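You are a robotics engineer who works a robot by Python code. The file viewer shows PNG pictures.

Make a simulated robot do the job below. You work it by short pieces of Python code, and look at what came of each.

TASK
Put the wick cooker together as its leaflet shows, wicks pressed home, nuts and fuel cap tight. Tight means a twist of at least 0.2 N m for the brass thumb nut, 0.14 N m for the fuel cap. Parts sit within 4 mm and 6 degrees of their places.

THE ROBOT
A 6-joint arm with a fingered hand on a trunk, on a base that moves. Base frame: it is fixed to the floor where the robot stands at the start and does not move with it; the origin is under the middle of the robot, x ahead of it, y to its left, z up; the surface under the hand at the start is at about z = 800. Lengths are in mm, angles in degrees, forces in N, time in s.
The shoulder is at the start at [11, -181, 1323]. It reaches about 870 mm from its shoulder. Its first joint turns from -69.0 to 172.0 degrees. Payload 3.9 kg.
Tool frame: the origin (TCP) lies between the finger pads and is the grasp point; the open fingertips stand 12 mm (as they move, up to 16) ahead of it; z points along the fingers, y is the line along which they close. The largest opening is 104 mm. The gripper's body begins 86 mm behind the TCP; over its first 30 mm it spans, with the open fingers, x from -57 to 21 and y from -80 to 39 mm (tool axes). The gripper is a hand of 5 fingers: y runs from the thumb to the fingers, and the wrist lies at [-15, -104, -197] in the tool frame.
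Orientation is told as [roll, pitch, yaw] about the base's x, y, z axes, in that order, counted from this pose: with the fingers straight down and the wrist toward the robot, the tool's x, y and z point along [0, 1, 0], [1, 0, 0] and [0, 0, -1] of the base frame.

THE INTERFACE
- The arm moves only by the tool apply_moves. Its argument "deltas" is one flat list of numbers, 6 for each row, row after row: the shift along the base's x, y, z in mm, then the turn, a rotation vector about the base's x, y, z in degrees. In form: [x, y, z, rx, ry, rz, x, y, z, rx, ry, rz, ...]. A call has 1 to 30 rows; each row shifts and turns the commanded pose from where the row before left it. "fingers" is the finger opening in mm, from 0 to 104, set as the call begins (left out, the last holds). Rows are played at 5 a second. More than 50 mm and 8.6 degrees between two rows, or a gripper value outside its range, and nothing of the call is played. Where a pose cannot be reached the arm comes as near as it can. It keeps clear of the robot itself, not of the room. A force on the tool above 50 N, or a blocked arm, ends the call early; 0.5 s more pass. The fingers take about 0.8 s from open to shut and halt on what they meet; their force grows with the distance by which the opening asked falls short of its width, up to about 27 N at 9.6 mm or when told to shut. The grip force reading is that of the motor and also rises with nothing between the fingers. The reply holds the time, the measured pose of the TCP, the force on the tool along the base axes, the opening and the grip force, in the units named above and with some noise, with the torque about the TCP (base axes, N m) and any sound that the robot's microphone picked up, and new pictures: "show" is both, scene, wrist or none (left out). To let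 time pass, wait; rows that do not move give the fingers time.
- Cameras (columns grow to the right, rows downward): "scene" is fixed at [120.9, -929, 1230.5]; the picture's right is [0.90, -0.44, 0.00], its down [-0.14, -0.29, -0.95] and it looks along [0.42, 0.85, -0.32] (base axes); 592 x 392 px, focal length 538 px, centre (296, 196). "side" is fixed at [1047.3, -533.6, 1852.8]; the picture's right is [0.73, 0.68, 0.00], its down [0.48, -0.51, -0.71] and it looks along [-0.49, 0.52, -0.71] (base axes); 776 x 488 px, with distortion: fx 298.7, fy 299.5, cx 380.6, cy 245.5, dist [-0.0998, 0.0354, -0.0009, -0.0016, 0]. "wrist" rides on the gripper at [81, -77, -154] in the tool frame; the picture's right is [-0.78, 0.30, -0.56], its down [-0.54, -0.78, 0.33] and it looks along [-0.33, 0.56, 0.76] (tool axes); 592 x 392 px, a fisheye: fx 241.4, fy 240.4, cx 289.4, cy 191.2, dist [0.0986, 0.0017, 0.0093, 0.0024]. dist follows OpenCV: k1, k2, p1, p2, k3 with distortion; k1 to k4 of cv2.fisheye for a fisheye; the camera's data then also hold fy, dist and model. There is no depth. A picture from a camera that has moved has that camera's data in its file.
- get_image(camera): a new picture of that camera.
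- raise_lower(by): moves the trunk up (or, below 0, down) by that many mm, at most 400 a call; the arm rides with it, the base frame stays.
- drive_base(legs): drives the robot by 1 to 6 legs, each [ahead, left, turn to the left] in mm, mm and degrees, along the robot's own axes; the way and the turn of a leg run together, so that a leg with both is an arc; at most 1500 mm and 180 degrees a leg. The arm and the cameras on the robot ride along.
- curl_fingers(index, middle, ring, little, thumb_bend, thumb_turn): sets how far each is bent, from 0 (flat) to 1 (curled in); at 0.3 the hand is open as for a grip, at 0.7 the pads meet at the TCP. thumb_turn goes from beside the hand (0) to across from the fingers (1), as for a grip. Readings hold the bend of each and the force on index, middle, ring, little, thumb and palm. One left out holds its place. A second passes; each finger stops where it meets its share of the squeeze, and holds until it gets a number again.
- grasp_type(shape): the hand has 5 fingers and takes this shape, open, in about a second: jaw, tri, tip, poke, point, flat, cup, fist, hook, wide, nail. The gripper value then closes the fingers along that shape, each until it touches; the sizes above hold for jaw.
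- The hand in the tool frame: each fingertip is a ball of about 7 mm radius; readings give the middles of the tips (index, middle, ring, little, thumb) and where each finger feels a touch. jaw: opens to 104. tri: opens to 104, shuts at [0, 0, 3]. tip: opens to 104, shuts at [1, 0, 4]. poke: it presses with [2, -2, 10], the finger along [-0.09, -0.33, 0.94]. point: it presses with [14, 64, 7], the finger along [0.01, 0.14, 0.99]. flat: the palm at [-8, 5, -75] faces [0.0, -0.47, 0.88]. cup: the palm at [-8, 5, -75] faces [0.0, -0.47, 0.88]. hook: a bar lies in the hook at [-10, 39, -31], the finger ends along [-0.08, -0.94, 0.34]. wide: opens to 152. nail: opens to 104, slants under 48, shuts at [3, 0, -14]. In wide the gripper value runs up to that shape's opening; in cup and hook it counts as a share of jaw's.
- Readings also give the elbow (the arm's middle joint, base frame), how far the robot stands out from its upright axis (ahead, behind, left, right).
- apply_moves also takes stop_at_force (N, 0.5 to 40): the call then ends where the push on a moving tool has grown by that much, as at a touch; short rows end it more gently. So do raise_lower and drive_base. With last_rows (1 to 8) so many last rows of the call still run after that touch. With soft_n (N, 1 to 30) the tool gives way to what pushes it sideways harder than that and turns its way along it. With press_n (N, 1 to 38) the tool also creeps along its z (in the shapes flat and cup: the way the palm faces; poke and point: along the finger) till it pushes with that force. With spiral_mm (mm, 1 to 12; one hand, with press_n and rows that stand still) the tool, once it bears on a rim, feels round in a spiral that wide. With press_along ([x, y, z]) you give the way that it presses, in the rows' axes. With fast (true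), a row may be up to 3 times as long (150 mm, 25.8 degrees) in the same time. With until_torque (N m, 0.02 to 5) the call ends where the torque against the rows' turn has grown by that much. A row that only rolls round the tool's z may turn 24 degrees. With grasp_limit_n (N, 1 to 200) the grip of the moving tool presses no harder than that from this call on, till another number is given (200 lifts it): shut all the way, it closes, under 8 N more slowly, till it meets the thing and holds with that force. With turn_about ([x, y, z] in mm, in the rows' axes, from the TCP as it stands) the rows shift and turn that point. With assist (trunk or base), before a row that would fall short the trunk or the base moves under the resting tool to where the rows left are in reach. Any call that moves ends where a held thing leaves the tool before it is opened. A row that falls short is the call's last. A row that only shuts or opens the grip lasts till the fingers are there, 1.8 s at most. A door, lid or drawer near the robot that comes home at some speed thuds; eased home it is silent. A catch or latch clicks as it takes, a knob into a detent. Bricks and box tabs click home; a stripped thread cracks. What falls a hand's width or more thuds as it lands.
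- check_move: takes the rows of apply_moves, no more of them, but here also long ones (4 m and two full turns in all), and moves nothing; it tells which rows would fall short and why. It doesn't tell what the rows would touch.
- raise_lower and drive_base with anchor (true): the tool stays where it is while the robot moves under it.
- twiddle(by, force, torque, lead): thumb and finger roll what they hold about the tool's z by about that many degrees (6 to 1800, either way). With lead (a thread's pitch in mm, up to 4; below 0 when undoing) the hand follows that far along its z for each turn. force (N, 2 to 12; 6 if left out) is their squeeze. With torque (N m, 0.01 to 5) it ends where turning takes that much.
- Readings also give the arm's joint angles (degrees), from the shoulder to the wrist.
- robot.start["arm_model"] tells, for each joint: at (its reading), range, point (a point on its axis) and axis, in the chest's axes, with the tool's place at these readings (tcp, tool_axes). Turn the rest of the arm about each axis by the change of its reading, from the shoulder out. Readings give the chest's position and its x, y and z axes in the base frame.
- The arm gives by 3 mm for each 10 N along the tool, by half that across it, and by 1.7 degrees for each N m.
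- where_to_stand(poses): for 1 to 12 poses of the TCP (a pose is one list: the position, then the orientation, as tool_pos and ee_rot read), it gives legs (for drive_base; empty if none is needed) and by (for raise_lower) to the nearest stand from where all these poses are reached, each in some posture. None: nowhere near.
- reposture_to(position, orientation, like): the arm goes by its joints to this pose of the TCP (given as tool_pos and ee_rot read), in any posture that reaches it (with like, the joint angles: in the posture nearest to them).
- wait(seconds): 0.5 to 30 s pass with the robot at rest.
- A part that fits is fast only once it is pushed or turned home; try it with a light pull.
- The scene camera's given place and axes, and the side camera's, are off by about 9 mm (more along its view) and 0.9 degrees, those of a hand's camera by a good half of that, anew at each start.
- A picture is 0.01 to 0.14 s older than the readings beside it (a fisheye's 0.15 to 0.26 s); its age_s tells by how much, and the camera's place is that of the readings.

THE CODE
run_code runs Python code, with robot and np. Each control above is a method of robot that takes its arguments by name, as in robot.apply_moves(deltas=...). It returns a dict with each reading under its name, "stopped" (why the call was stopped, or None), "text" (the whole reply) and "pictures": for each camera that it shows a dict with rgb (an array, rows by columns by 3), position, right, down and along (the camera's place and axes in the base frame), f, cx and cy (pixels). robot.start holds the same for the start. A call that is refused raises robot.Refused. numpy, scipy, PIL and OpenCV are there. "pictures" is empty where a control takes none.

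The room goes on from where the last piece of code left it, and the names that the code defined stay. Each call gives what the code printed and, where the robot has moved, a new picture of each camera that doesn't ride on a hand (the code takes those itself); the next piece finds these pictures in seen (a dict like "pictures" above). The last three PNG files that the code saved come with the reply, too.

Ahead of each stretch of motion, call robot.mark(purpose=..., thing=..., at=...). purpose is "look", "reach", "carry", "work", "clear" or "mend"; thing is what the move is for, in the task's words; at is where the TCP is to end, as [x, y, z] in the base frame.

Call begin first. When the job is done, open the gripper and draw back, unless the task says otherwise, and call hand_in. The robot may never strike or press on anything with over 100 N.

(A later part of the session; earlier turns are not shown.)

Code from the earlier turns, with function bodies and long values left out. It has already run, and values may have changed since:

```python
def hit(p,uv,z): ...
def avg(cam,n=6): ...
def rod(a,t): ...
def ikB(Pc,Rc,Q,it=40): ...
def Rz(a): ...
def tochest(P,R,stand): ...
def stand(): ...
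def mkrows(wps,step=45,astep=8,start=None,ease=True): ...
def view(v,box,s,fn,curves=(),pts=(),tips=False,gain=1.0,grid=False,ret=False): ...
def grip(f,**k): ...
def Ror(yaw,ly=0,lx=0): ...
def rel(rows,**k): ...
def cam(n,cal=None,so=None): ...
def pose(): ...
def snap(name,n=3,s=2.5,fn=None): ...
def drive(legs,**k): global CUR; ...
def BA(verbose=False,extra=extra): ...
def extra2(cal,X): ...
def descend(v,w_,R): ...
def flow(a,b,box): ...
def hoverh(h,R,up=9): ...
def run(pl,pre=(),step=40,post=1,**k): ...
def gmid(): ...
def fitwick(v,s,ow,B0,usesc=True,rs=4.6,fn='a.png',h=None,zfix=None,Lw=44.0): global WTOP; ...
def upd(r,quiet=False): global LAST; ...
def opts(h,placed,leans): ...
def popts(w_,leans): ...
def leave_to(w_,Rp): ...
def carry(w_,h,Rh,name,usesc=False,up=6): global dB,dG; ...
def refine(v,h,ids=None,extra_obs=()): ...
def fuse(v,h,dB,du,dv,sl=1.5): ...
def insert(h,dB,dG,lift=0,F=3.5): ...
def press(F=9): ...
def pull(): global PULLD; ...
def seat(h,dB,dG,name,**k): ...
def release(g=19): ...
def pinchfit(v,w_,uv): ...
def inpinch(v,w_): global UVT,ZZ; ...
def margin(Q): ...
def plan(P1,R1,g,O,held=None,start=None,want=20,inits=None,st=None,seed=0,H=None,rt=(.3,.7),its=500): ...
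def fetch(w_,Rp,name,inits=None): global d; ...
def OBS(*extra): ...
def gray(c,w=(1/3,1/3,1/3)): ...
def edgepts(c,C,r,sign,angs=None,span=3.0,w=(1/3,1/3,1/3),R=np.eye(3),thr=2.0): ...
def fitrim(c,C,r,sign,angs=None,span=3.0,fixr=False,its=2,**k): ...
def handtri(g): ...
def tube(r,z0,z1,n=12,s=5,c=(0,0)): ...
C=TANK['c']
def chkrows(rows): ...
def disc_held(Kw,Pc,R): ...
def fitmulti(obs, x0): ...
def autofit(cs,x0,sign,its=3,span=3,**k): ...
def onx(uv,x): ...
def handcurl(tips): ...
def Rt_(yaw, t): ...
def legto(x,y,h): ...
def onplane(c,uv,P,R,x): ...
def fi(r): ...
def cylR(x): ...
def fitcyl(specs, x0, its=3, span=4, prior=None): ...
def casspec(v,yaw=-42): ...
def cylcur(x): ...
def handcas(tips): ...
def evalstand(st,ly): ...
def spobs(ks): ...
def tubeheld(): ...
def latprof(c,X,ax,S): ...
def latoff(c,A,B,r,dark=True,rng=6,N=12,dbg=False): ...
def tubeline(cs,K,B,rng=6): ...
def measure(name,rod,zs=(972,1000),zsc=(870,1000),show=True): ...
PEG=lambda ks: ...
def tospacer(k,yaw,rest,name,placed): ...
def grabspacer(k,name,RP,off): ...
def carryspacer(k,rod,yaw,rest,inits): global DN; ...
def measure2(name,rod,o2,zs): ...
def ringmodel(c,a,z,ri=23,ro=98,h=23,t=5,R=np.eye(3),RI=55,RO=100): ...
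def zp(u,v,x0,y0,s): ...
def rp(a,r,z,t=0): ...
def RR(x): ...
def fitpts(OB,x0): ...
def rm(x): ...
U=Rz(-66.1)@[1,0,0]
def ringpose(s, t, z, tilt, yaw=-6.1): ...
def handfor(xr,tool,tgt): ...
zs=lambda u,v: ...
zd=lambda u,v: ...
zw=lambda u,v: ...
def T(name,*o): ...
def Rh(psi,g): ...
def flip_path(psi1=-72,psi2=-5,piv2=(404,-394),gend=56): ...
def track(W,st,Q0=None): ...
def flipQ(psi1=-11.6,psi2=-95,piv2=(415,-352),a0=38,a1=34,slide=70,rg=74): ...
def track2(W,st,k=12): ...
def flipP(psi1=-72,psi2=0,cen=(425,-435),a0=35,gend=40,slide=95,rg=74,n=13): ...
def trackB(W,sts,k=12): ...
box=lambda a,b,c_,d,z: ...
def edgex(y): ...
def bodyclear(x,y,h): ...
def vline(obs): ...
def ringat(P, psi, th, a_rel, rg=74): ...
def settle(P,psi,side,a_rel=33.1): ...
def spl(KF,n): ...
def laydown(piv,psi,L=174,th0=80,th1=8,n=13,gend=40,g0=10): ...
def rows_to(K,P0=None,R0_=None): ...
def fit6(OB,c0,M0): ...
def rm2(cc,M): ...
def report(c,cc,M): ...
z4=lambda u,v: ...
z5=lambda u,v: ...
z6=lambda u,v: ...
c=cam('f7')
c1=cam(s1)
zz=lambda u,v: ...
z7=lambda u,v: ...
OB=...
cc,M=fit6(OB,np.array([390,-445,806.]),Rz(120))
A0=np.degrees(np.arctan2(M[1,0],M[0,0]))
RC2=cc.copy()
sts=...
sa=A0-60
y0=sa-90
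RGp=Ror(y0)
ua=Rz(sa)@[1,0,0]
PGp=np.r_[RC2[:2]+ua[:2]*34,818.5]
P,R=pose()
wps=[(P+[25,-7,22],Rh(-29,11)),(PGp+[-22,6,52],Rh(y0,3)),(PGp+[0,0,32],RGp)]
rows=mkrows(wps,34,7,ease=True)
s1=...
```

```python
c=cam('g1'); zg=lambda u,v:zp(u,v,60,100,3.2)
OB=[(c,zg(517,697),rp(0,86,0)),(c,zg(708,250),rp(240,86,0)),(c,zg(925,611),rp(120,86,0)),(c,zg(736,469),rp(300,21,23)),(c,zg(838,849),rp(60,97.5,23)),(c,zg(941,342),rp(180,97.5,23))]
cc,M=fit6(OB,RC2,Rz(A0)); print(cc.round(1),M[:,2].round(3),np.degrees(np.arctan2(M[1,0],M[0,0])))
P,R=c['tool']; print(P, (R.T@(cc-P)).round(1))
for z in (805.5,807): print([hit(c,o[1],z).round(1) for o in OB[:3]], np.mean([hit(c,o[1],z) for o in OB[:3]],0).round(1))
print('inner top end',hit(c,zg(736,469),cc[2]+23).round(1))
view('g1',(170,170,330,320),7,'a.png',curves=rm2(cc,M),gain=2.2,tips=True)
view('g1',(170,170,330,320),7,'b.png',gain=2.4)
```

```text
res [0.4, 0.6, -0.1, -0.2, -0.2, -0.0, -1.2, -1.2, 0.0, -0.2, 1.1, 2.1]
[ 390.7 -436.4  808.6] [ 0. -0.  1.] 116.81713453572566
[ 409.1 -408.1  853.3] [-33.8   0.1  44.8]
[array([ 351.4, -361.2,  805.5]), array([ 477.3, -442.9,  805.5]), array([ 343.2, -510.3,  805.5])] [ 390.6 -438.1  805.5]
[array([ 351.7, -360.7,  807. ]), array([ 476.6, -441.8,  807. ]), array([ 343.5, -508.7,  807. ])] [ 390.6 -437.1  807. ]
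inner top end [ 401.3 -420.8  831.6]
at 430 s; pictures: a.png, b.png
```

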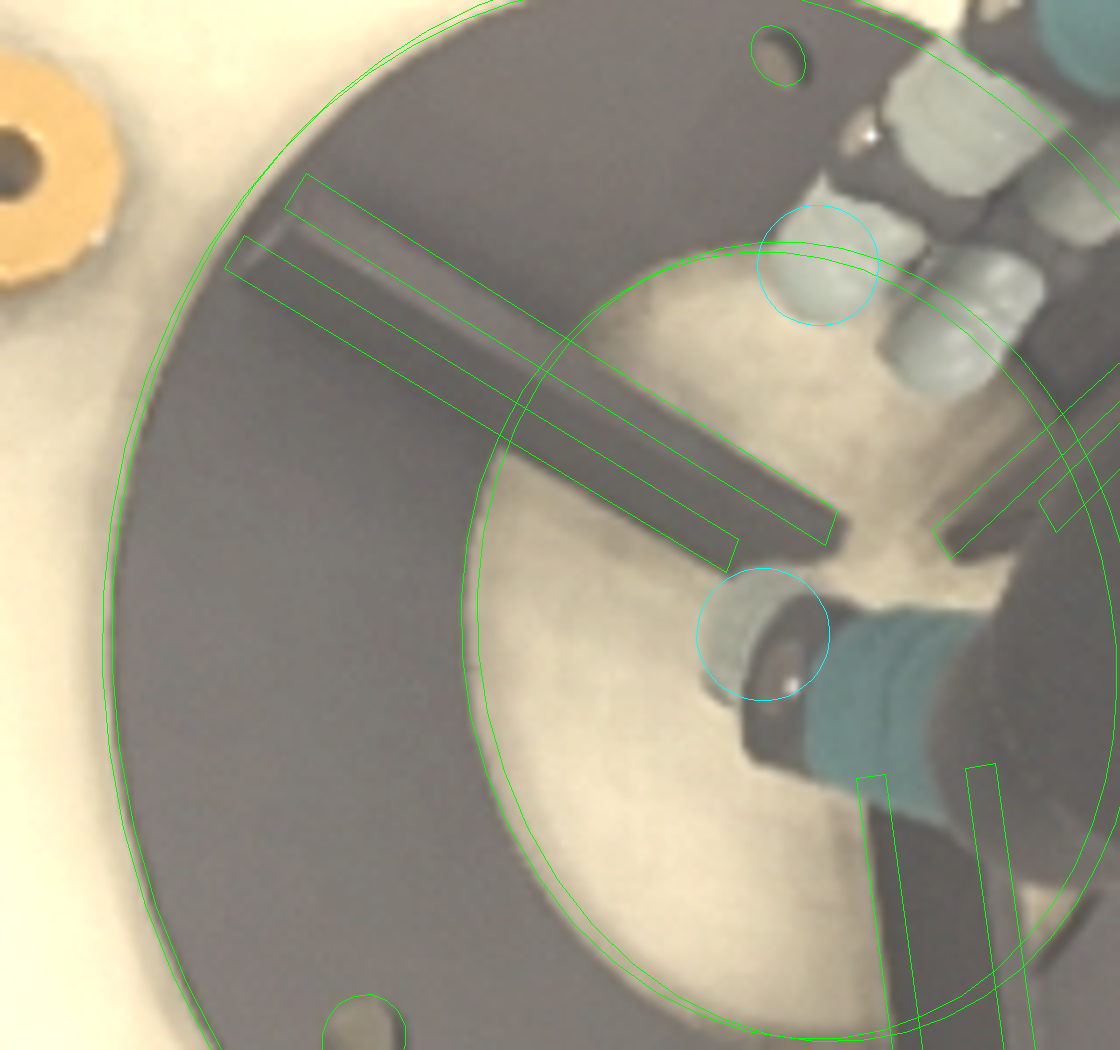

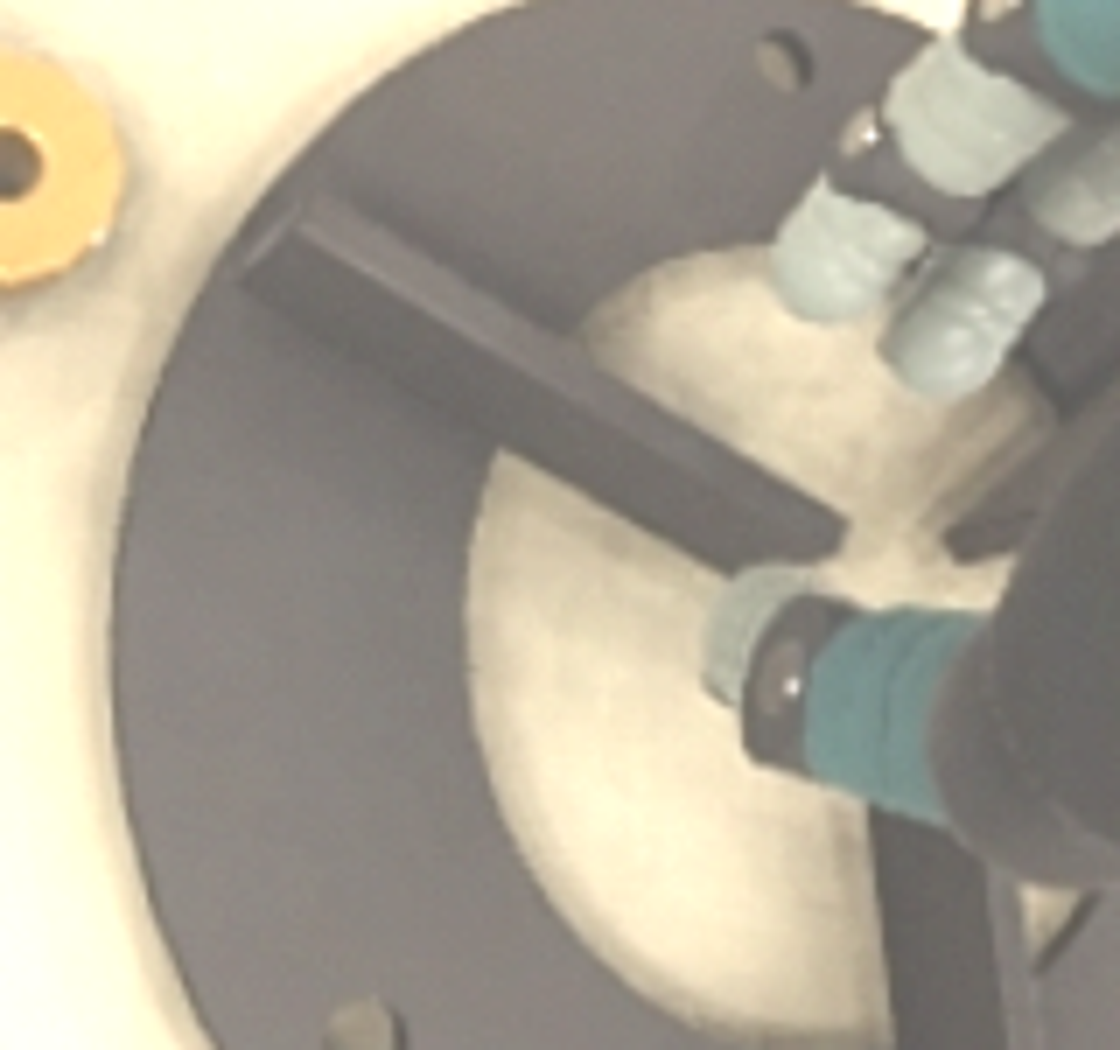

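```python
RC2=np.array([390.6,-437.5,806]); ua=Rz(56.8)@[1,0,0]; va=Rz(-33.2)@[1,0,0]
PGp=np.r_[RC2[:2]+ua[:2]*34-va[:2]*1.5,814.8]; P,R=pose(); d=PGp-P; print(d)
r=rel([[d[0]*.5,d[1]*.5,d[2]*.25],[d[0]*.5,d[1]*.5,d[2]*.4],[0,0,d[2]*.25],[0,0,d[2]*.1],[0,0,0]]); fi(r)
if abs(r['wrist_force'][2])<2.5:
    r=grip(0,grasp_limit_n=200); fi(r); p=snap('g2')
    robot.mark(purpose='carry',thing='top ring',at=[float(v) for v in np.r_[C[:2]+ua[:2]*34,1020]])
    r=rel([[0,0,3],[0,0,5],[0,0,5],[0,0,0],[0,0,0]]); fi(r); p=snap('g3'); s1=avg('scene',4)
    view('g2',(60,100,400,392),3.2,'a.png',curves=rm2(RC2,Rz(116.8)),gain=1.6,tips=True)
    view('g3',(60,100,400,392),3.2,'b.png',curves=rm2(RC2+[0,0,13],Rz(116.8)),gain=1.6,tips=True)
    view(s1,(220,260,420,392),6,'c.png',curves=rm2(RC2+[0,0,13],Rz(116.8)),gain=1.6)
```

```text
[ -1.    0.7 -39.3]
t 431.5 P [408.3, -407.5, 813.0] rpy [0.0, 0.2, -33.0] F [0.7, 0.0, 0.8] M [0.0, 0.0, -0.02] gap 28.6 gf 0.2 heard None stop 
  tips [[9.4, 20.1, 3.6], [-8.6, 20.8, 3.4], [-24.7, -6.8, -55.9], [-37.1, -7.1, -62.7], [-0.1, -22.3, 3.8]] 
  f [0.0, 0.1, 0.1, 0.1, 0.1, 0.1] touch None bend [0.59, 0.6, 0.95, 0.96, 0.59, 1.0] meanF None
t 434.0 P [409.2, -408.1, 812.4] rpy [0.0, 0.2, -33.2] F [-0.8, -0.4, 0.9] M [-0.02, 0.03, -0.09] gap 0.1 gf 26.3 heard None stop 
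  tips [[14.2, 6.0, 4.5], [-4.8, 8.6, 2.9], [-25.1, -6.9, -62.7], [-36.1, -7.2, -67.8], [2.3, -6.5, 3.0]] 
  f [14.5, 11.4, 0.0, 0.0, 26.4, 0.0] touch [[13.0, 1.6, 3.8], [-6.0, 4.7, 2.9], None, None, [1.9, -3.1, 2.5]] bend [0.69, 0.7, 1.0, 1.0, 0.7, 1.0] meanF [-0.11, -0.15, 0.15]
t 435.8 P [409.1, -407.4, 826.0] rpy [0.0, 0.2, -32.9] F [0.1, -0.5, -3.0] M [0.05, -0.06, 0.0] gap 0.5 gf 26.9 heard None stop 
  tips [[12.7, 6.6, 3.0], [-8.6, 9.2, 3.9], [-24.9, -3.4, -65.1], [-37.0, -4.6, -69.7], [0.8, -6.7, 1.9]] 
  f [14.1, 12.2, 0.1, 0.0, 26.1, 0.0] touch [[11.8, 2.2, 3.0], [-9.3, 5.6, 4.4], None, None, [0.4, -3.7, 3.1]] bend [0.7, 0.68, 1.0, 1.0, 0.7, 1.0] meanF [0.01, -0.22, -3.33]
at 436 s; pictures: scene, side, a.png, b.png, c.png
```

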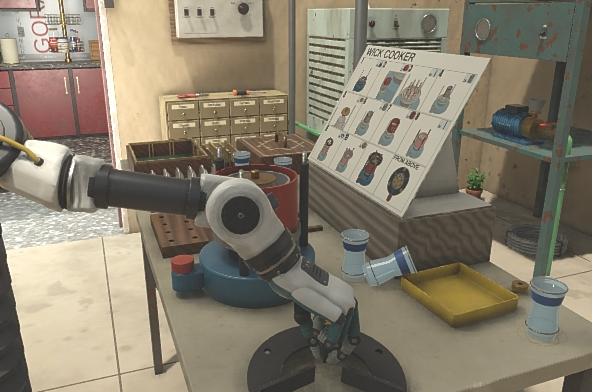

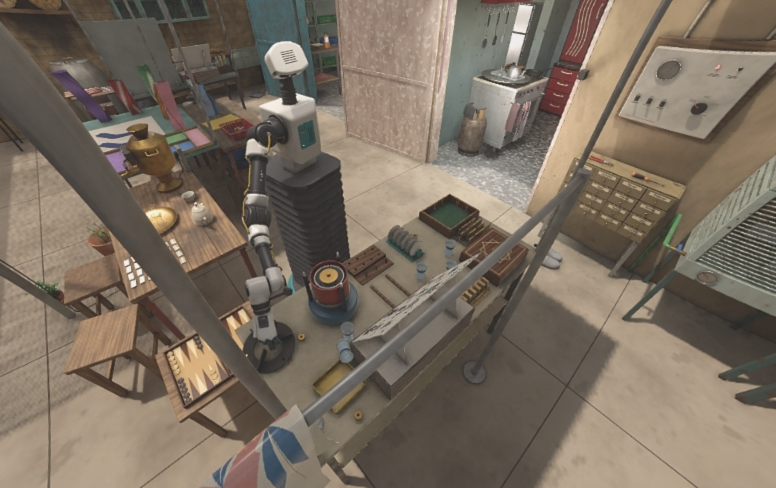

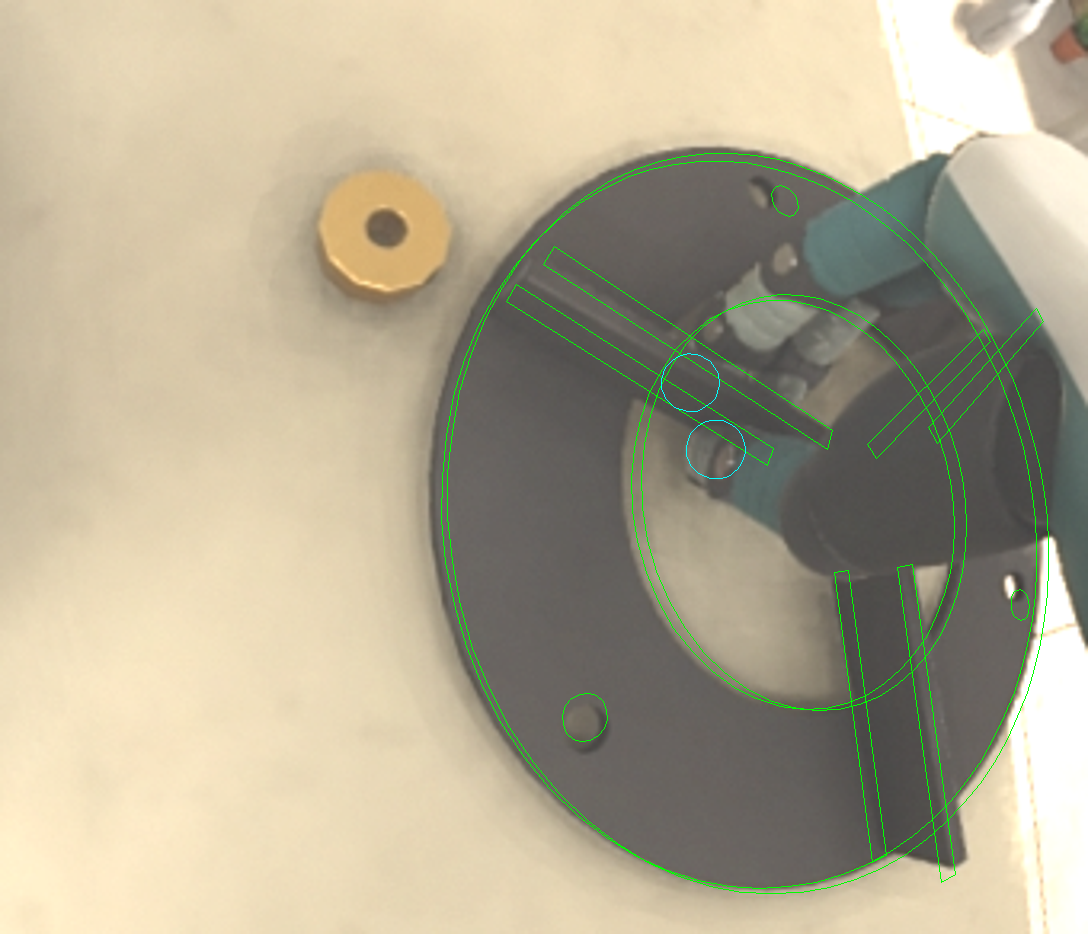

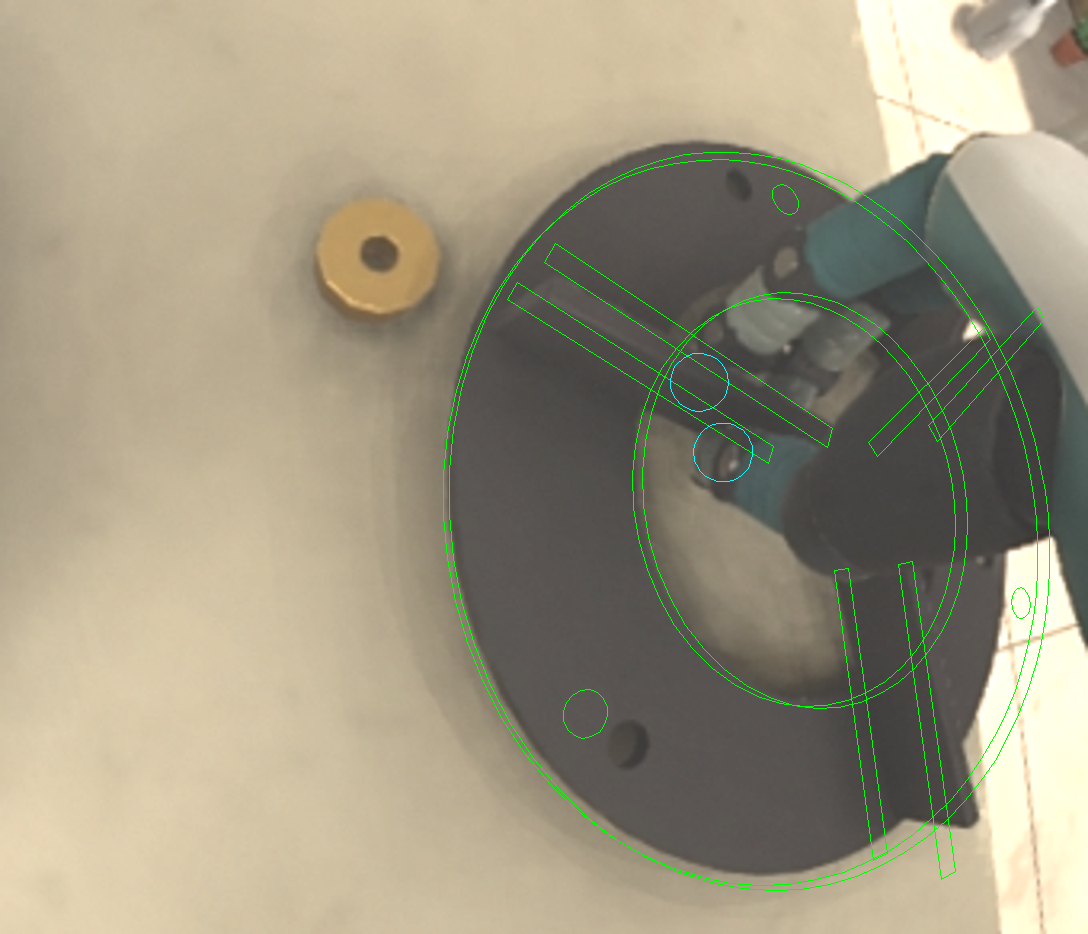

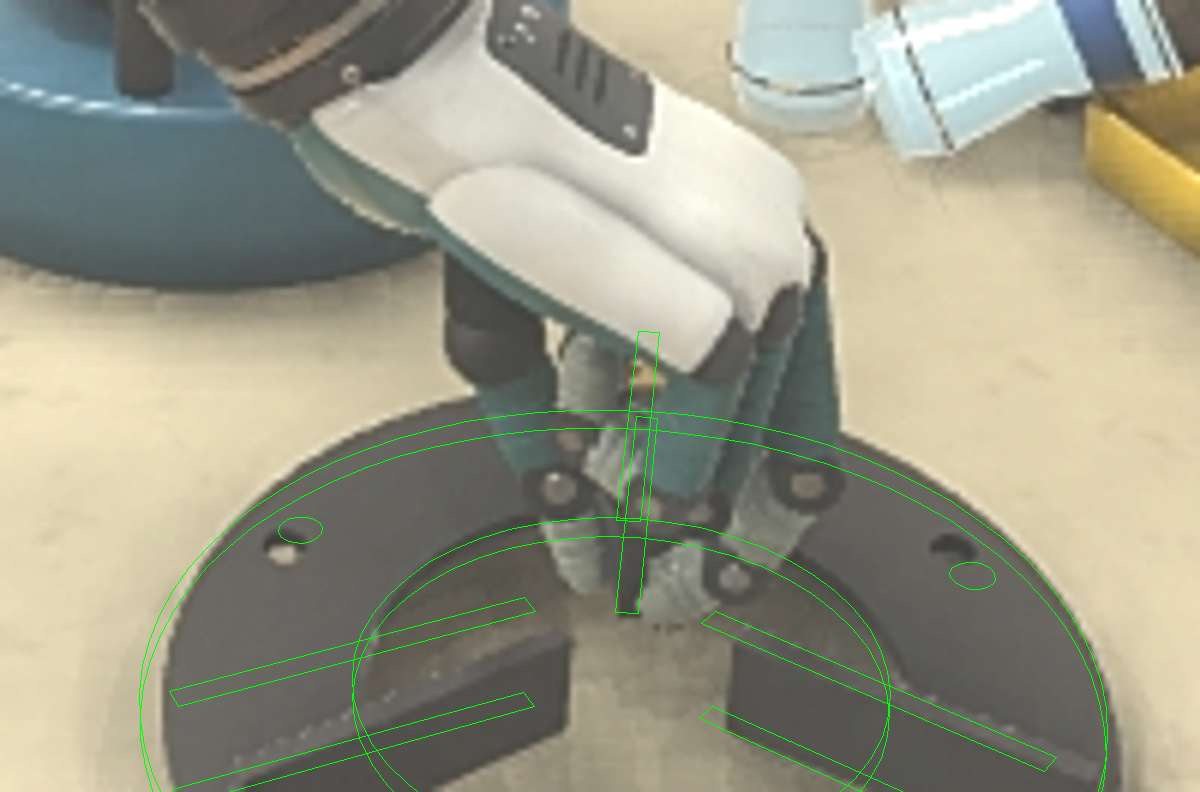

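```python
zq=lambda u,v:zp(u,v,220,260,6)
c=cam('g2')
cc2,M2=fit6([(c,zg(584,725),rp(0,86,0)),(c,zg(763,192),rp(240,86,0)),(c,zg(1014,586),rp(120,86,0)),(c,zg(960,862),rp(60,97,23)),(c,zg(533,267),rp(300,96,23))],RC2,Rz(116.8))
def rep(c,cc,M):
    report(c,cc,M); P,R=c['tool']; n=R.T@M[:,2]; print('  in tool: centre',(R.T@(cc-P)).round(1),'droop %.1f roll %.1f'%(np.degrees(np.arcsin(-n[0])),np.degrees(np.arcsin(n[1]))),' world: yaw %.1f'%np.degrees(np.arctan2(M[1,0],M[0,0])),'tilt along/across',np.degrees(np.arcsin([M[:,2]@ua,M[:,2]@va])).round(1))
rep(c,cc2,M2)
c=cam('g3'); c1=cam(s1)
cc,M=fit6([(c,zg(628,744),rp(0,86,0)),(c,zg(740,185),rp(240,86,0)),(c,zg(972,822),rp(60,97,23)),(c1,zq(285,547),rp(0,86,0)),(c1,zq(953,546),rp(240,86,0)),(c1,zq(565,636),rp(60,20.5,23)),(c1,zq(735,650),rp(180,20.5,23))],RC2+[0,0,8],Rz(116.8))
rep(c,cc,M)
view('g3',(60,100,400,392),3.2,'b.png',curves=rm2(cc,M),gain=1.6,tips=True)
```

```text
res [0.8, 0.2, -0.3, 0.1, 0.4, 0.0, -0.9, 0.1, -0.1, -0.3]
tip 0 r 46.6 ang -68.2 z 1.9
tip 1 r 28.3 ang -77.0 z 3.5
tip 4 r 35.5 ang -49.5 z 3.2
centre [ 393.  -435.   805.7] normal [ 0. -0.  1.] tilt from upside down 179.1 low [ 473.7 -494.   799.1]
  in tool: centre [-32.2   1.6   6.4] droop 0.1 roll 0.8  world: yaw 119.8 tilt along/across [-0.   0.9]
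res [0.5, -0.5, 0.0, 0.3, -0.5, -0.1, -0.4, -0.0, -0.5, 0.3, -0.3, -0.0, 0.2, -2.4]
tip 0 r 46.4 ang -70.5 z 3.4
tip 1 r 25.4 ang -77.5 z 4.7
tip 4 r 36.7 ang -49.6 z 5.0
centre [ 395.  -437.3  814.3] normal [-0.  -0.1  1. ] tilt from upside down 173.5 low [ 384.9 -535.6  798. ]
  in tool: centre [-33.1   5.2  10.8] droop 5.7 roll 2.8  world: yaw 126.3 tilt along/across [-5.7  3. ]
at 436 s; pictures: b.png
```

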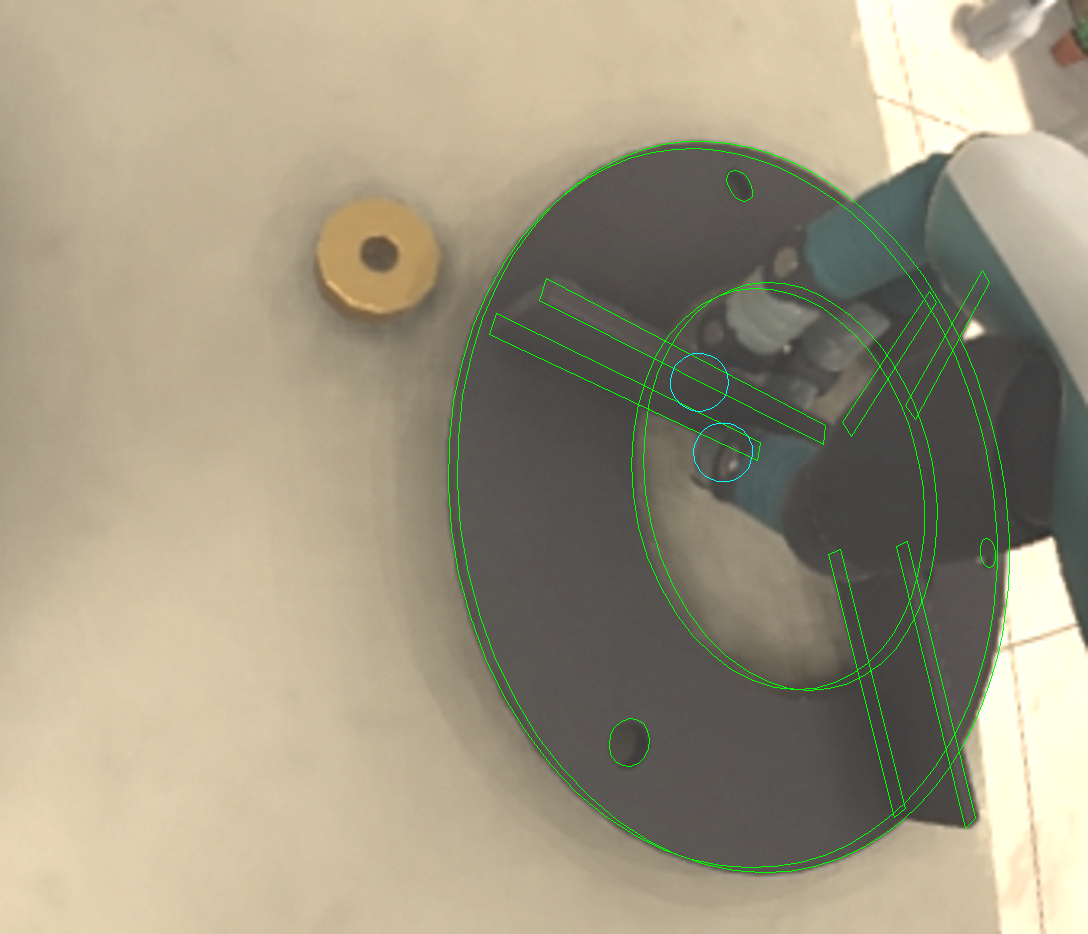

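```python
ub=Rz(66.3)@[1,0,0]; vb=Rz(-23.7)@[1,0,0]
ax=np.cross(-ub,[0,0,1.])  # turning about this lifts the centre side
rv=ax*10.0+np.cross(M[:,2]@va*va,[0,0,1.])*57.3*0.7
print(rv)
r=rel([np.r_[0,0,2,rv*.3],np.r_[0,0,2,rv*.4],np.r_[0,0,2,rv*.3],[0]*6,[0]*6]); fi(r); p=snap('g4')
r=upd(robot.wait(seconds=5)); fi(r); p=snap('g5'); s1=avg('scene',4)
view('g4',(140,110,400,392),3.2,'a.png',gain=1.8,tips=True)
view('g5',(140,110,400,392),3.2,'b.png',gain=1.8,tips=True)
view(s1,(220,260,420,392),6,'c.png',gain=1.6)
```

```text
[-10.3   2.2   0. ]
t 437.4 P [408.1, -408.5, 831.9] rpy [-10.0, -3.9, -32.7] F [0.2, -0.2, -2.8] M [0.11, -0.07, 0.06] gap 2.8 gf 26.7 heard None stop 
  tips [[7.2, 9.5, 4.7], [-12.7, 4.1, 1.4], [-24.9, -3.4, -65.1], [-37.0, -4.6, -69.7], [5.2, -6.7, 2.1]] 
  f [16.2, 6.8, 0.1, 0.1, 22.8, 0.0] touch [[8.5, 6.1, 4.4], [-10.9, -0.6, 1.2], None, None, [3.2, -1.9, 2.9]] bend [0.68, 0.72, 1.0, 1.0, 0.69, 1.0] meanF [0.1, 0.32, -3.43]
t 442.4 P [408.1, -408.8, 832.4] rpy [-10.2, -3.7, -32.6] F [0.4, -0.4, -2.5] M [-0.01, 0.03, 0.07] gap 0.8 gf 26.8 heard None stop 
  tips [[6.5, 6.1, 4.1], [-8.4, 9.3, 4.7], [-24.9, -3.4, -65.1], [-37.0, -4.6, -69.7], [-2.1, -7.8, 1.6]] 
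  f [13.3, 13.4, 0.0, 0.0, 26.1, 0.0] touch [[5.5, 2.5, 3.0], [-9.9, 3.6, 3.9], None, None, [-0.5, -2.7, 3.4]] bend [0.7, 0.69, 1.0, 1.0, 0.7, 1.0] meanF [-0.02, -0.13, -3.11]
at 442 s; pictures: scene, side, a.png, b.png, c.png
```

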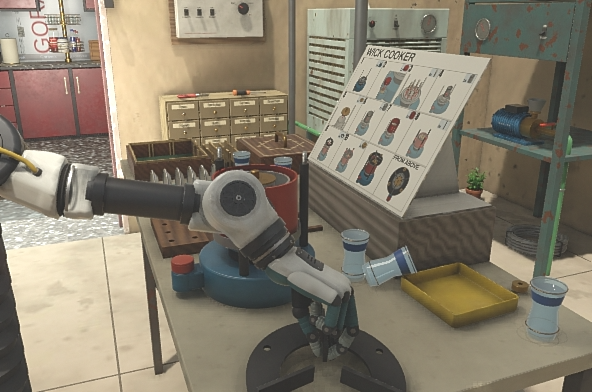

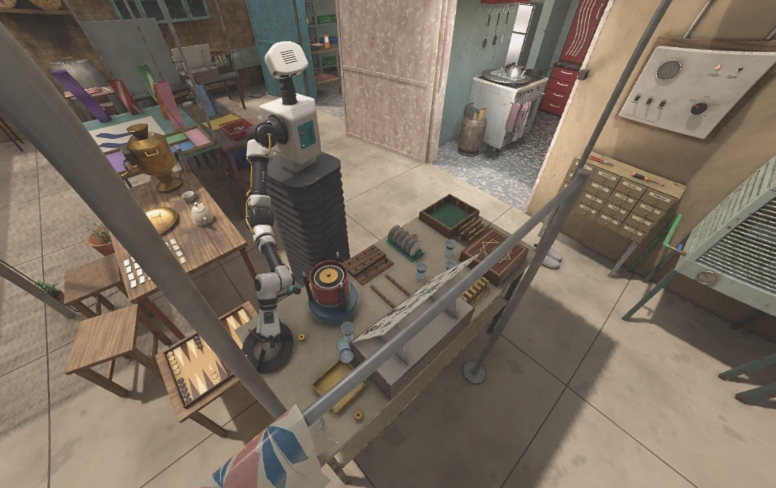

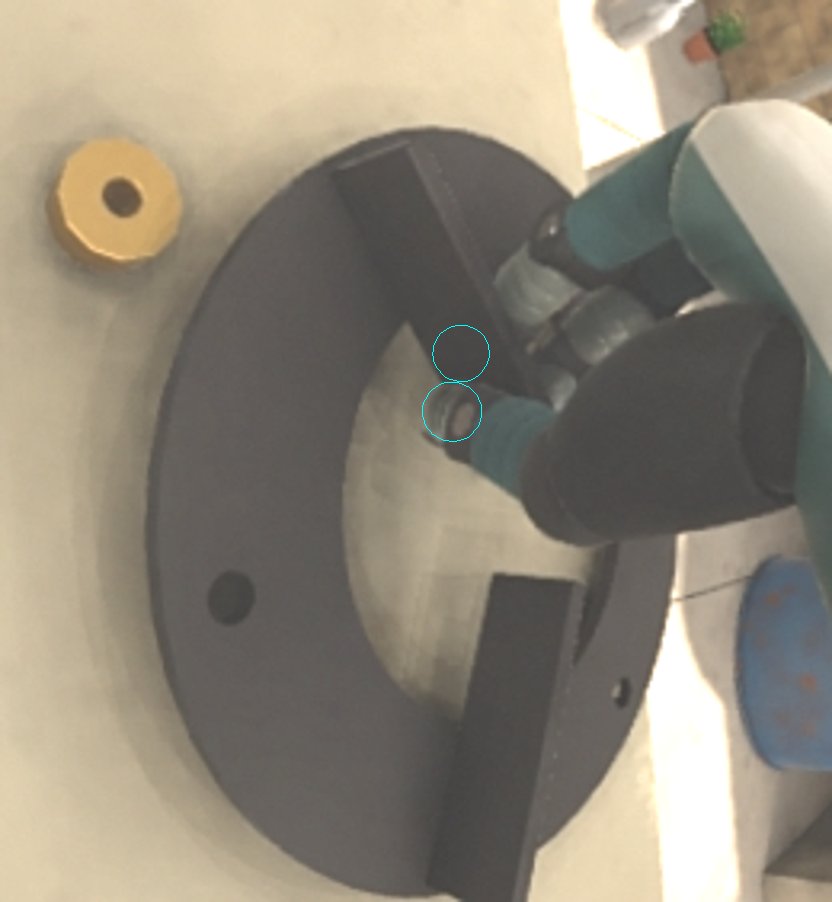

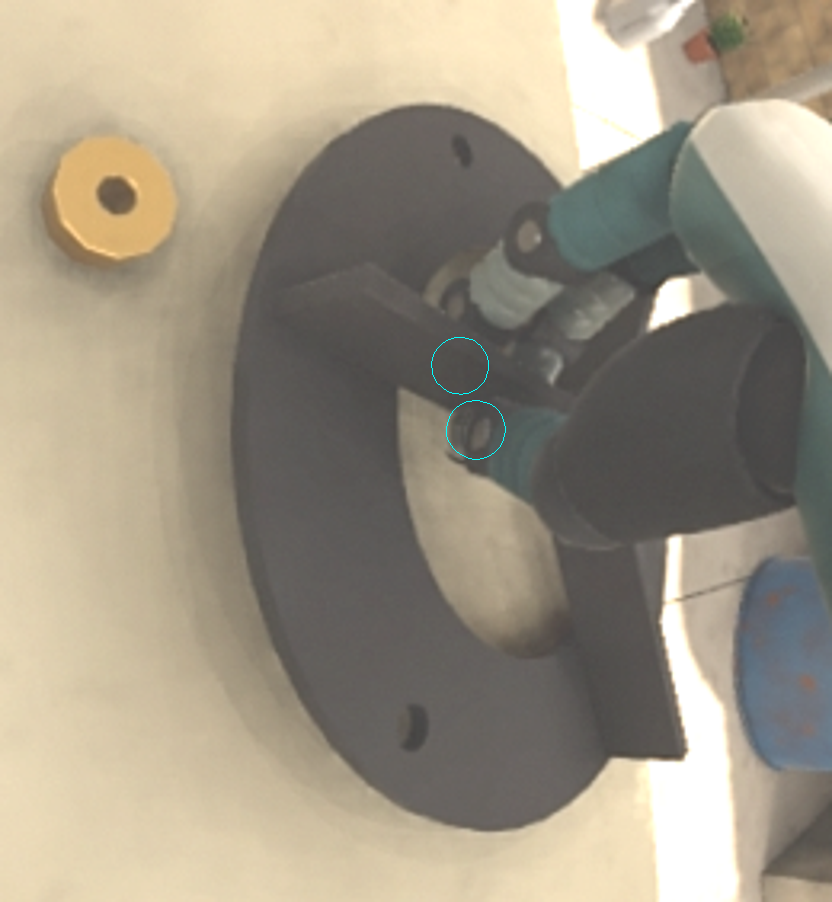

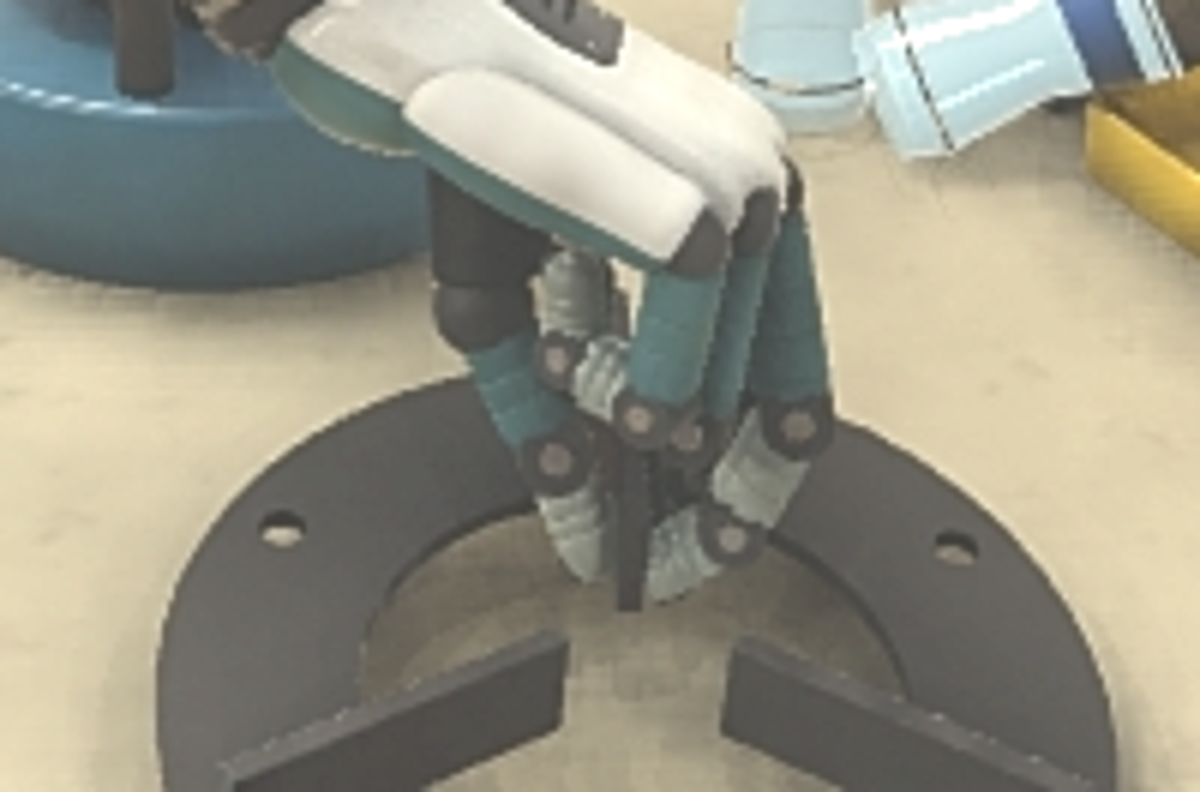

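```python
def trackS(W,sts,seed,k=0):
    out={}
    def step(P,R,Q):
        PR=[tochest(P,R,s) for s in sts]; Q,e=ikB(np.array([a for a,b in PR]),np.array([b for a,b in PR]),Q,it=30); return Q,np.where(e<1,margin(Q),-99)
    Q=np.tile(np.array(seed,float),(len(sts),1)); Q,_=step(*W[k],Q); Qk=Q
    for rng_ in (range(k,len(W)),range(k,-1,-1)):
        Q=Qk
        for i in rng_:
            Q,m=step(*W[i],Q); out[i]=np.c_[Q,m]
    return np.array([out[i] for i in range(len(W))])
def RhF(psi,g):
    return Rh(psi,-45)@rod([1,0,0],np.radians((g+45)*SG))
SG=1 if np.allclose(Rh(0,-45)@rod([1,0,0],np.radians(-10)),Rh(0,-55),atol=1e-6) else -1
sts=[(x,y,h,dz) for x in (-260,-200,-140,-80,-20,40) for y in (10,70,130,190,250,320) for h in (-25,-5,15) for dz in (30,-40,-120) if bodyclear(x,y,h)>25 and np.hypot(x+374,y+188)>340]
def carryW(cen,psi0,psi1,gc):
    u0=Rz(psi0)@[1,0,0]; u1=Rz(psi1)@[1,0,0]; A=np.r_[cen,803]+u0*75; B=np.r_[C[:2],1010]+u1*75; pm=(psi0+psi1)/2
    return [(A+u0*35,RhF(psi0,-60)),(A,RhF(psi0,-60)),(A+[0,0,15],RhF(psi0,(gc-60)/2)),(A+[0,0,30],RhF(psi0,gc)),(A+[0,0,160],RhF(pm,gc)),(A*[.8,.8,0]+B*[.2,.2,0]+[0,0,1060],RhF(pm,gc)),(B+[0,0,50],RhF(psi1,gc)),(B+[0,0,20],RhF(psi1,(gc-65)/2)),(B,RhF(psi1,-65))]
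for cen,psi0,psi1 in (((290,-420),-156,-156),((290,-420),-150,-96),((295,-445),-110,-96),((295,-445),-110,-156),((300,-400),175,144+60-360)):
  for gc in (-90,-105):
    W=carryW(np.array(cen),psi0,psi1 if psi1>-200 else psi1,gc); best=None
    o=trackS(W,sts,[15,30,0,85,40,-80,min(160,10-psi0) if psi0<0 else -160],k=1); sc=np.minimum(o[:,:,7].min(0),np.abs(o[:,:,5]).min(0)-8)-(o[:,:,7]<0).sum(0); b=np.argsort(-sc)[:3]
    print(cen,psi0,psi1,gc,[(sts[i],int(sc[i])) for i in b],'per-pose best',o[:,:,7].max(1).round().astype(int).tolist())
    if sc.max()>0: print(np.round(o[[1,3,6,8],b[0]]).astype(int).tolist())
```

```text
(290, -420) -156 -156 -90 [((-200, 130, -25, -120), 2), ((-140, 130, -25, -40), -2), ((-20, 130, -25, 30), -2)] per-pose best [40, 39, 41, 41, 37, 34, 37, 36, 31]
[[47, 20, 0, 46, 34, -85, 117, 30], [39, 29, 0, 49, 73, -74, 106, 41], [41, -9, 0, 98, 28, -97, 149, 6], [50, -15, 0, 82, 8, -110, 145, 2]]
(290, -420) -156 -156 -105 [((-80, 130, -25, -120), -100), ((-140, 130, -25, -120), -100), ((-200, 130, -25, -120), -100)] per-pose best [40, 39, 40, 40, 34, 41, 36, 34, 34]
(290, -420) -150 -96 -90 [((-80, 70, -25, 30), 7), ((-140, 70, -5, 30), 7), ((-80, 10, -25, 30), 3)] per-pose best [38, 41, 38, 40, 23, 23, 24, 19, 14]
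[[21, 23, 0, 59, 44, -74, 108, 32], [26, 31, 0, 37, 86, -71, 79, 35], [67, 2, 0, 20, 51, -105, 75, 10], [54, -5, 0, 48, 25, -108, 82, 7]]
(290, -420) -150 -96 -105 [((-80, 10, -25, 30), 4), ((-80, 10, -5, 30), -7), ((-140, 70, -5, -40), -100)] per-pose best [38, 41, 39, 38, 21, 25, 22, 21, 18]
[[12, 20, 0, 75, 40, -76, 117, 26], [21, 28, 0, 37, 104, -72, 68, 35], [58, 0, 0, 31, 67, -107, 81, 8], [47, -12, 0, 59, 21, -111, 87, 4]]
(295, -445) -110 -96 -90 [((40, 10, -5, 30), -101), ((40, 10, -5, -40), -103), ((-20, 70, -5, -120), -103)] per-pose best [27, 30, 20, 12, 10, 9, 24, 19, 19]
(295, -445) -110 -96 -105 [((40, 10, -5, 30), -102), ((40, 10, -5, -40), -103), ((-20, 70, -5, -120), -104)] per-pose best [27, 30, 16, -99, -99, 0, 27, 22, 19]
(295, -445) -110 -156 -90 [((40, 10, -25, -120), -103), ((40, 10, -25, -40), -104), ((-20, 10, -25, -120), -104)] per-pose best [27, 30, 20, 12, 23, 27, 16, 37, 31]
(295, -445) -110 -156 -105 [((-20, 10, -25, -120), -104), ((-20, 70, -25, -120), -104), ((-80, 10, -25, -120), -104)] per-pose best [27, 30, 16, -99, 20, 25, 18, 39, 34]
(300, -400) 175 -156 -90 [((-140, 70, -5, -40), -101), ((-80, 70, -5, 30), -102), ((-140, 130, -5, -40), -103)] per-pose best [17, 21, 23, 27, 4, -51, 39, 39, 34]
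(300, -400) 175 -156 -105 [((-80, 10, 15, 30), -101), ((-20, 70, -5, 30), -103), ((-20, 10, 15, 30), -104)] per-pose best [17, 21, 25, 32, -45, -49, 36, 36, 30]
at 442 s; pictures: none, as the robot has not moved
```

```python
sts=[(x,y,h,dz) for x in (-260,-220,-180,-140,-100,-60,-20) for y in (100,150,200,250,300,350) for h in (-35,-20,-5,10) for dz in (30,0,-60) if bodyclear(x,y,h)>25 and np.hypot(x+374,y+188)>340]
for cy in (-320,-370):
  cen=np.array([edgex(cy)+47,cy])
  for psi0,psi1 in ((-156,-156),(-145,-156),(-140,-96),(-150,-150)):
    for gc in (-100,):
        W=carryW(cen,psi0,psi1,gc)
        o=trackS(W,sts,[15,30,0,85,40,-80,min(160,10-psi0)],k=1); sc=np.minimum(o[:,:,7].min(0),np.abs(o[:,:,5]).min(0)-8)-(o[:,:,7]<0).sum(0); b=np.argsort(-sc)[:4]
        print(cen.round(),psi0,psi1,gc,[(sts[i],int(sc[i])) for i in b])
        if sc.max()>0: print('    ',np.round(o[[1,3,5,6,8],b[0]]).astype(int).tolist())
```

```text
[ 301. -320.] -156 -156 -100 [((-260, 150, -20, -60), 11), ((-100, 200, -20, 0), 9), ((-220, 150, -20, -60), 9), ((-180, 200, -20, -60), 9)]
     [[44, 14, 0, 42, 29, -74, 123, 30], [38, 24, 0, 37, 85, -61, 91, 35], [32, 28, 0, 89, 69, -72, 140, 32], [38, 0, 0, 85, 41, -73, 142, 14], [53, -7, 0, 64, 13, -95, 145, 11]]
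[ 301. -320.] -145 -156 -100 [((-180, 150, -20, -60), 7), ((-140, 150, -20, -60), 2), ((-180, 100, -20, -60), 0), ((-140, 100, -20, -60), -2)]
     [[34, 22, 0, 58, 39, -84, 113, 31], [43, 30, 0, 24, 89, -77, 76, 22], [22, 43, 0, 96, 88, -68, 137, 29], [26, 6, 0, 105, 45, -78, 149, 16], [40, -6, 0, 90, 15, -108, 146, 7]]
[ 301. -320.] -140 -96 -100 [((-100, 100, -5, 30), 4), ((-100, 100, -5, 0), 0), ((-60, 150, -5, 0), -4), ((-60, 100, -5, 30), -5)]
     [[-5, 41, 0, 79, 63, -64, 121, 31], [8, 42, 0, 38, 119, -71, 66, 30], [0, 66, 0, 78, 130, -78, 91, 6], [51, 28, 0, 39, 80, -110, 83, 5], [41, 21, 0, 67, 47, -111, 93, 4]]
[ 301. -320.] -150 -150 -100 [((-220, 150, -20, -60), 12), ((-260, 150, -5, -60), 10), ((-140, 150, -20, 0), 10), ((-180, 150, -20, -60), 6)]
     [[39, 18, 0, 51, 34, -80, 117, 32], [40, 27, 0, 31, 88, -69, 84, 29], [29, 35, 0, 89, 81, -74, 135, 37], [35, 6, 0, 90, 51, -78, 140, 19], [49, -4, 0, 73, 18, -102, 140, 13]]
[ 296. -370.] -156 -156 -100 [((-100, 150, -20, 0), 7), ((-180, 150, -20, -60), 7), ((-260, 150, -5, -60), 5), ((-140, 150, -20, -60), 2)]
     [[18, 30, 0, 65, 48, -74, 120, 38], [25, 36, 0, 32, 104, -69, 74, 30], [-3, 64, 0, 101, 110, -44, 126, 8], [9, 14, 0, 116, 52, -70, 148, 20], [24, -2, 0, 106, 18, -108, 146, 7]]
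[ 296. -370.] -145 -156 -100 [((-180, 100, -20, -60), 0), ((-140, 100, -20, -60), -2), ((-60, 100, -20, 0), -6), ((-100, 100, -20, -60), -100)]
     [[33, 22, 0, 59, 40, -84, 113, 31], [38, 31, 0, 31, 90, -76, 80, 29], [20, 44, 0, 99, 87, -67, 139, 28], [24, -4, 0, 109, 35, -81, 148, 6], [38, -14, 0, 93, 6, -109, 146, 0]]
[ 296. -370.] -140 -96 -100 [((-20, 100, -5, 0), -100), ((-100, 100, -5, 0), -100), ((-140, 100, -5, -60), -100), ((-20, 100, -5, 30), -101)]
[ 296. -370.] -150 -150 -100 [((-180, 100, -20, -60), 4), ((-140, 100, -20, 0), 2), ((-140, 150, -20, -60), 1), ((-100, 100, -20, 0), 1)]
     [[28, 22, 0, 66, 39, -84, 121, 31], [25, 32, 0, 52, 93, -68, 92, 40], [19, 44, 0, 99, 88, -67, 139, 28], [26, 1, 0, 105, 45, -82, 145, 12], [40, -10, 0, 90, 12, -109, 142, 4]]
at 442 s; pictures: none, as the robot has not moved
```

```python
def edgey(x): return -504-0.0985*(x-359)
sts=[(x,y,h,dz) for x in (-160,-120,-80,-40,0,40) for y in (60,100,140,174,210,250,300) for h in (-20,-5,5,15) for dz in (30,0) if bodyclear(x,y,h)>25]+[stand()]
for cx in (320,355,390):
  for psi0 in (-60,-66,-80):
    cen=np.array([cx,edgey(cx)+58]); u0=Rz(psi0)@[1,0,0]; A=np.r_[cen,803]+u0*60; B=np.r_[C[:2],1010]+U*60
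    W=[(A+[0,0,40],Rh(psi0,-12)),(A,Rh(psi0,-12)),(A+[0,20,130],Rh(psi0,-12)),(A*[.8,.8,0]+B*[.2,.2,0]+[0,0,1045],Rh(-66,-12)),(B+[0,0,35],Rh(-66,-12)),(B,Rh(-66,-12))]
    o=trackB(W,sts,k=2); sc=o[:,:,7].min(0); b=np.argsort(-sc)[:4]
    print(cen.round(),psi0,[(sts[i],int(sc[i])) for i in b],'here',o[:,-1,7].round())
print(np.round(o[:,b[0]]).astype(int))
```

```text
[ 320. -442.] -60 [((-160, 60, 5, 0), 9), ((-80, 100, -5, 30), 9), ((-120, 60, 5, 30), 7), ((-120, 60, -5, 0), 7)] here [-99. -99.  23.  21.   7.  12.]
[ 320. -442.] -66 [((-160, 60, 5, 0), 9), ((-80, 100, -5, 30), 9), ((-120, 60, 5, 30), 7), ((-120, 60, -5, 0), 7)] here [-99. -99.  23.  20.   7.  12.]
[ 320. -442.] -80 [((-160, 60, 5, 0), 9), ((-80, 100, -5, 30), 9), ((-120, 100, 5, 30), 8), ((-120, 60, 5, 30), 7)] here [-99. -99.  23.  18.   7.  12.]
[ 355. -446.] -60 [((-40, 100, -5, 30), 5), ((-80, 60, -5, 0), 4), ((-120, 60, 5, 0), 3), ((-80, 60, 5, 30), 2)] here [-99. -99.  24.  26.   7.  12.]
[ 355. -446.] -66 [((-40, 100, -5, 30), 5), ((-80, 60, -5, 0), 4), ((-120, 60, 5, 0), 3), ((-80, 60, -5, 30), 3)] here [-99. -99.  25.  26.   7.  12.]
[ 355. -446.] -80 [((-40, 100, -5, 30), 5), ((-80, 60, -5, 0), 4), ((-120, 60, 5, 0), 3), ((-80, 60, -5, 30), 3)] here [-99. -99.  28.  24.   7.  12.]
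[ 390. -449.] -60 [((0, 100, -5, 30), 2), ((-40, 60, -5, 0), 1), ((-40, 60, -5, 30), 0), ((0, 60, -5, 30), -1)] here [-99. -99. -99.  32.   7.  12.]
[ 390. -449.] -66 [((0, 100, -5, 30), 2), ((-40, 60, -5, 0), 1), ((-40, 60, -5, 30), 0), ((0, 60, -5, 30), -1)] here [-99. -99. -99.  31.   7.  12.]
[ 390. -449.] -80 [((0, 100, -5, 30), 2), ((-40, 60, -5, 0), 1), ((-40, 60, -5, 30), 0), ((0, 60, -5, 30), -1)] here [-99. -99. -99.  29.   7.  12.]
[[  28   30    0   47    5  -66   61   41]
 [  34   28    0   30    1  -54   61   28]
 [  22   35    0   71   10  -85   64   30]
 [  23   40    0   91   18 -101   55   14]
 [  28   -5    0   99  -28 -113   48    2]
 [  25   -5    0   97  -27 -108   51    5]]
at 442 s; pictures: none, as the robot has not moved
```

```python
c=cam('g5'); c1=cam(s1); zh=lambda u,v:zp(u,v,140,110,3.2)
cc,M=fit6([(c,zh(412,727),rp(0,86,0)),(c,zh(462,150),rp(240,86,0)),(c,zh(684,755),rp(60,97,23)),(c1,zq(282,528),rp(0,86,0)),(c1,zq(955,547),rp(240,86,0)),(c1,zq(560,636),rp(60,20.5,23)),(c1,zq(735,641),rp(180,20.5,23))],RC2+[0,0,8],Rz(126))
rep(c,cc,M)
P,R=pose(); cen=np.array([325,edgey(325)+60]); Pt=np.r_[cen+(Rz(44)@[35,0,0])[:2],817]; Rt=Ror(-52)
rows=mkrows([(Pt,Rt)],16,4.5,ease=True); print(Pt,len(rows),chkrows(rows))
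robot.mark(purpose='mend',thing='top ring',at=[float(v) for v in Pt])
if chkrows(rows).startswith('every'):
    r=rel(list(rows)+[[0]*6]*2,fingers=0,grasp_limit_n=12); fi(r)
    p=snap('g6'); s1=avg('scene',4)
    view('g6',(100,100,400,392),3.2,'a.png',gain=1.6,tips=True)
    view(s1,(130,260,380,392),5,'c.png',gain=1.6)
```

```text
res [0.1, -1.3, -0.1, 3.0, -0.1, 3.4, -0.4, 0.0, -1.5, -1.7, 3.1, 0.3, 2.7, -0.3]
tip 0 r 41.3 ang -71.2 z 3.5
tip 1 r 27.2 ang -76.6 z 8.3
tip 4 r 36.8 ang -47.9 z 6.1
centre [ 394.5 -440.6  817.8] normal [ 0.  -0.2  1. ] tilt from upside down 168.9 low [ 399.1 -537.7  793.7]
  in tool: centre [-31.5   4.9  20.7] droop 18.7 roll 10.3  world: yaw 129.2 tilt along/across [-8.7  6.8]
[ 350.2 -416.3  817. ] 6 every row is in reach
t 444.4 P [350.7, -416.5, 816.9] rpy [0.2, 0.0, -52.1] F [0.1, 0.7, -3.0] M [-0.03, 0.03, -0.03] gap 0.1 gf 12.1 heard None stop 
  tips [[7.3, 7.3, 4.0], [-8.8, 5.2, 2.0], [-24.9, -3.4, -65.1], [-37.0, -4.6, -69.7], [2.8, -8.5, 4.3]] 
  f [7.1, 4.8, 0.0, 0.0, 12.3, 0.0] touch [[8.8, 4.2, 5.3], [-7.6, 0.7, 2.0], None, None, [1.8, -3.6, 3.9]] bend [0.68, 0.71, 1.0, 1.0, 0.7, 1.0] meanF [-0.15, 0.34, -2.27]
at 444 s; pictures: scene, side, a.png, c.png
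```

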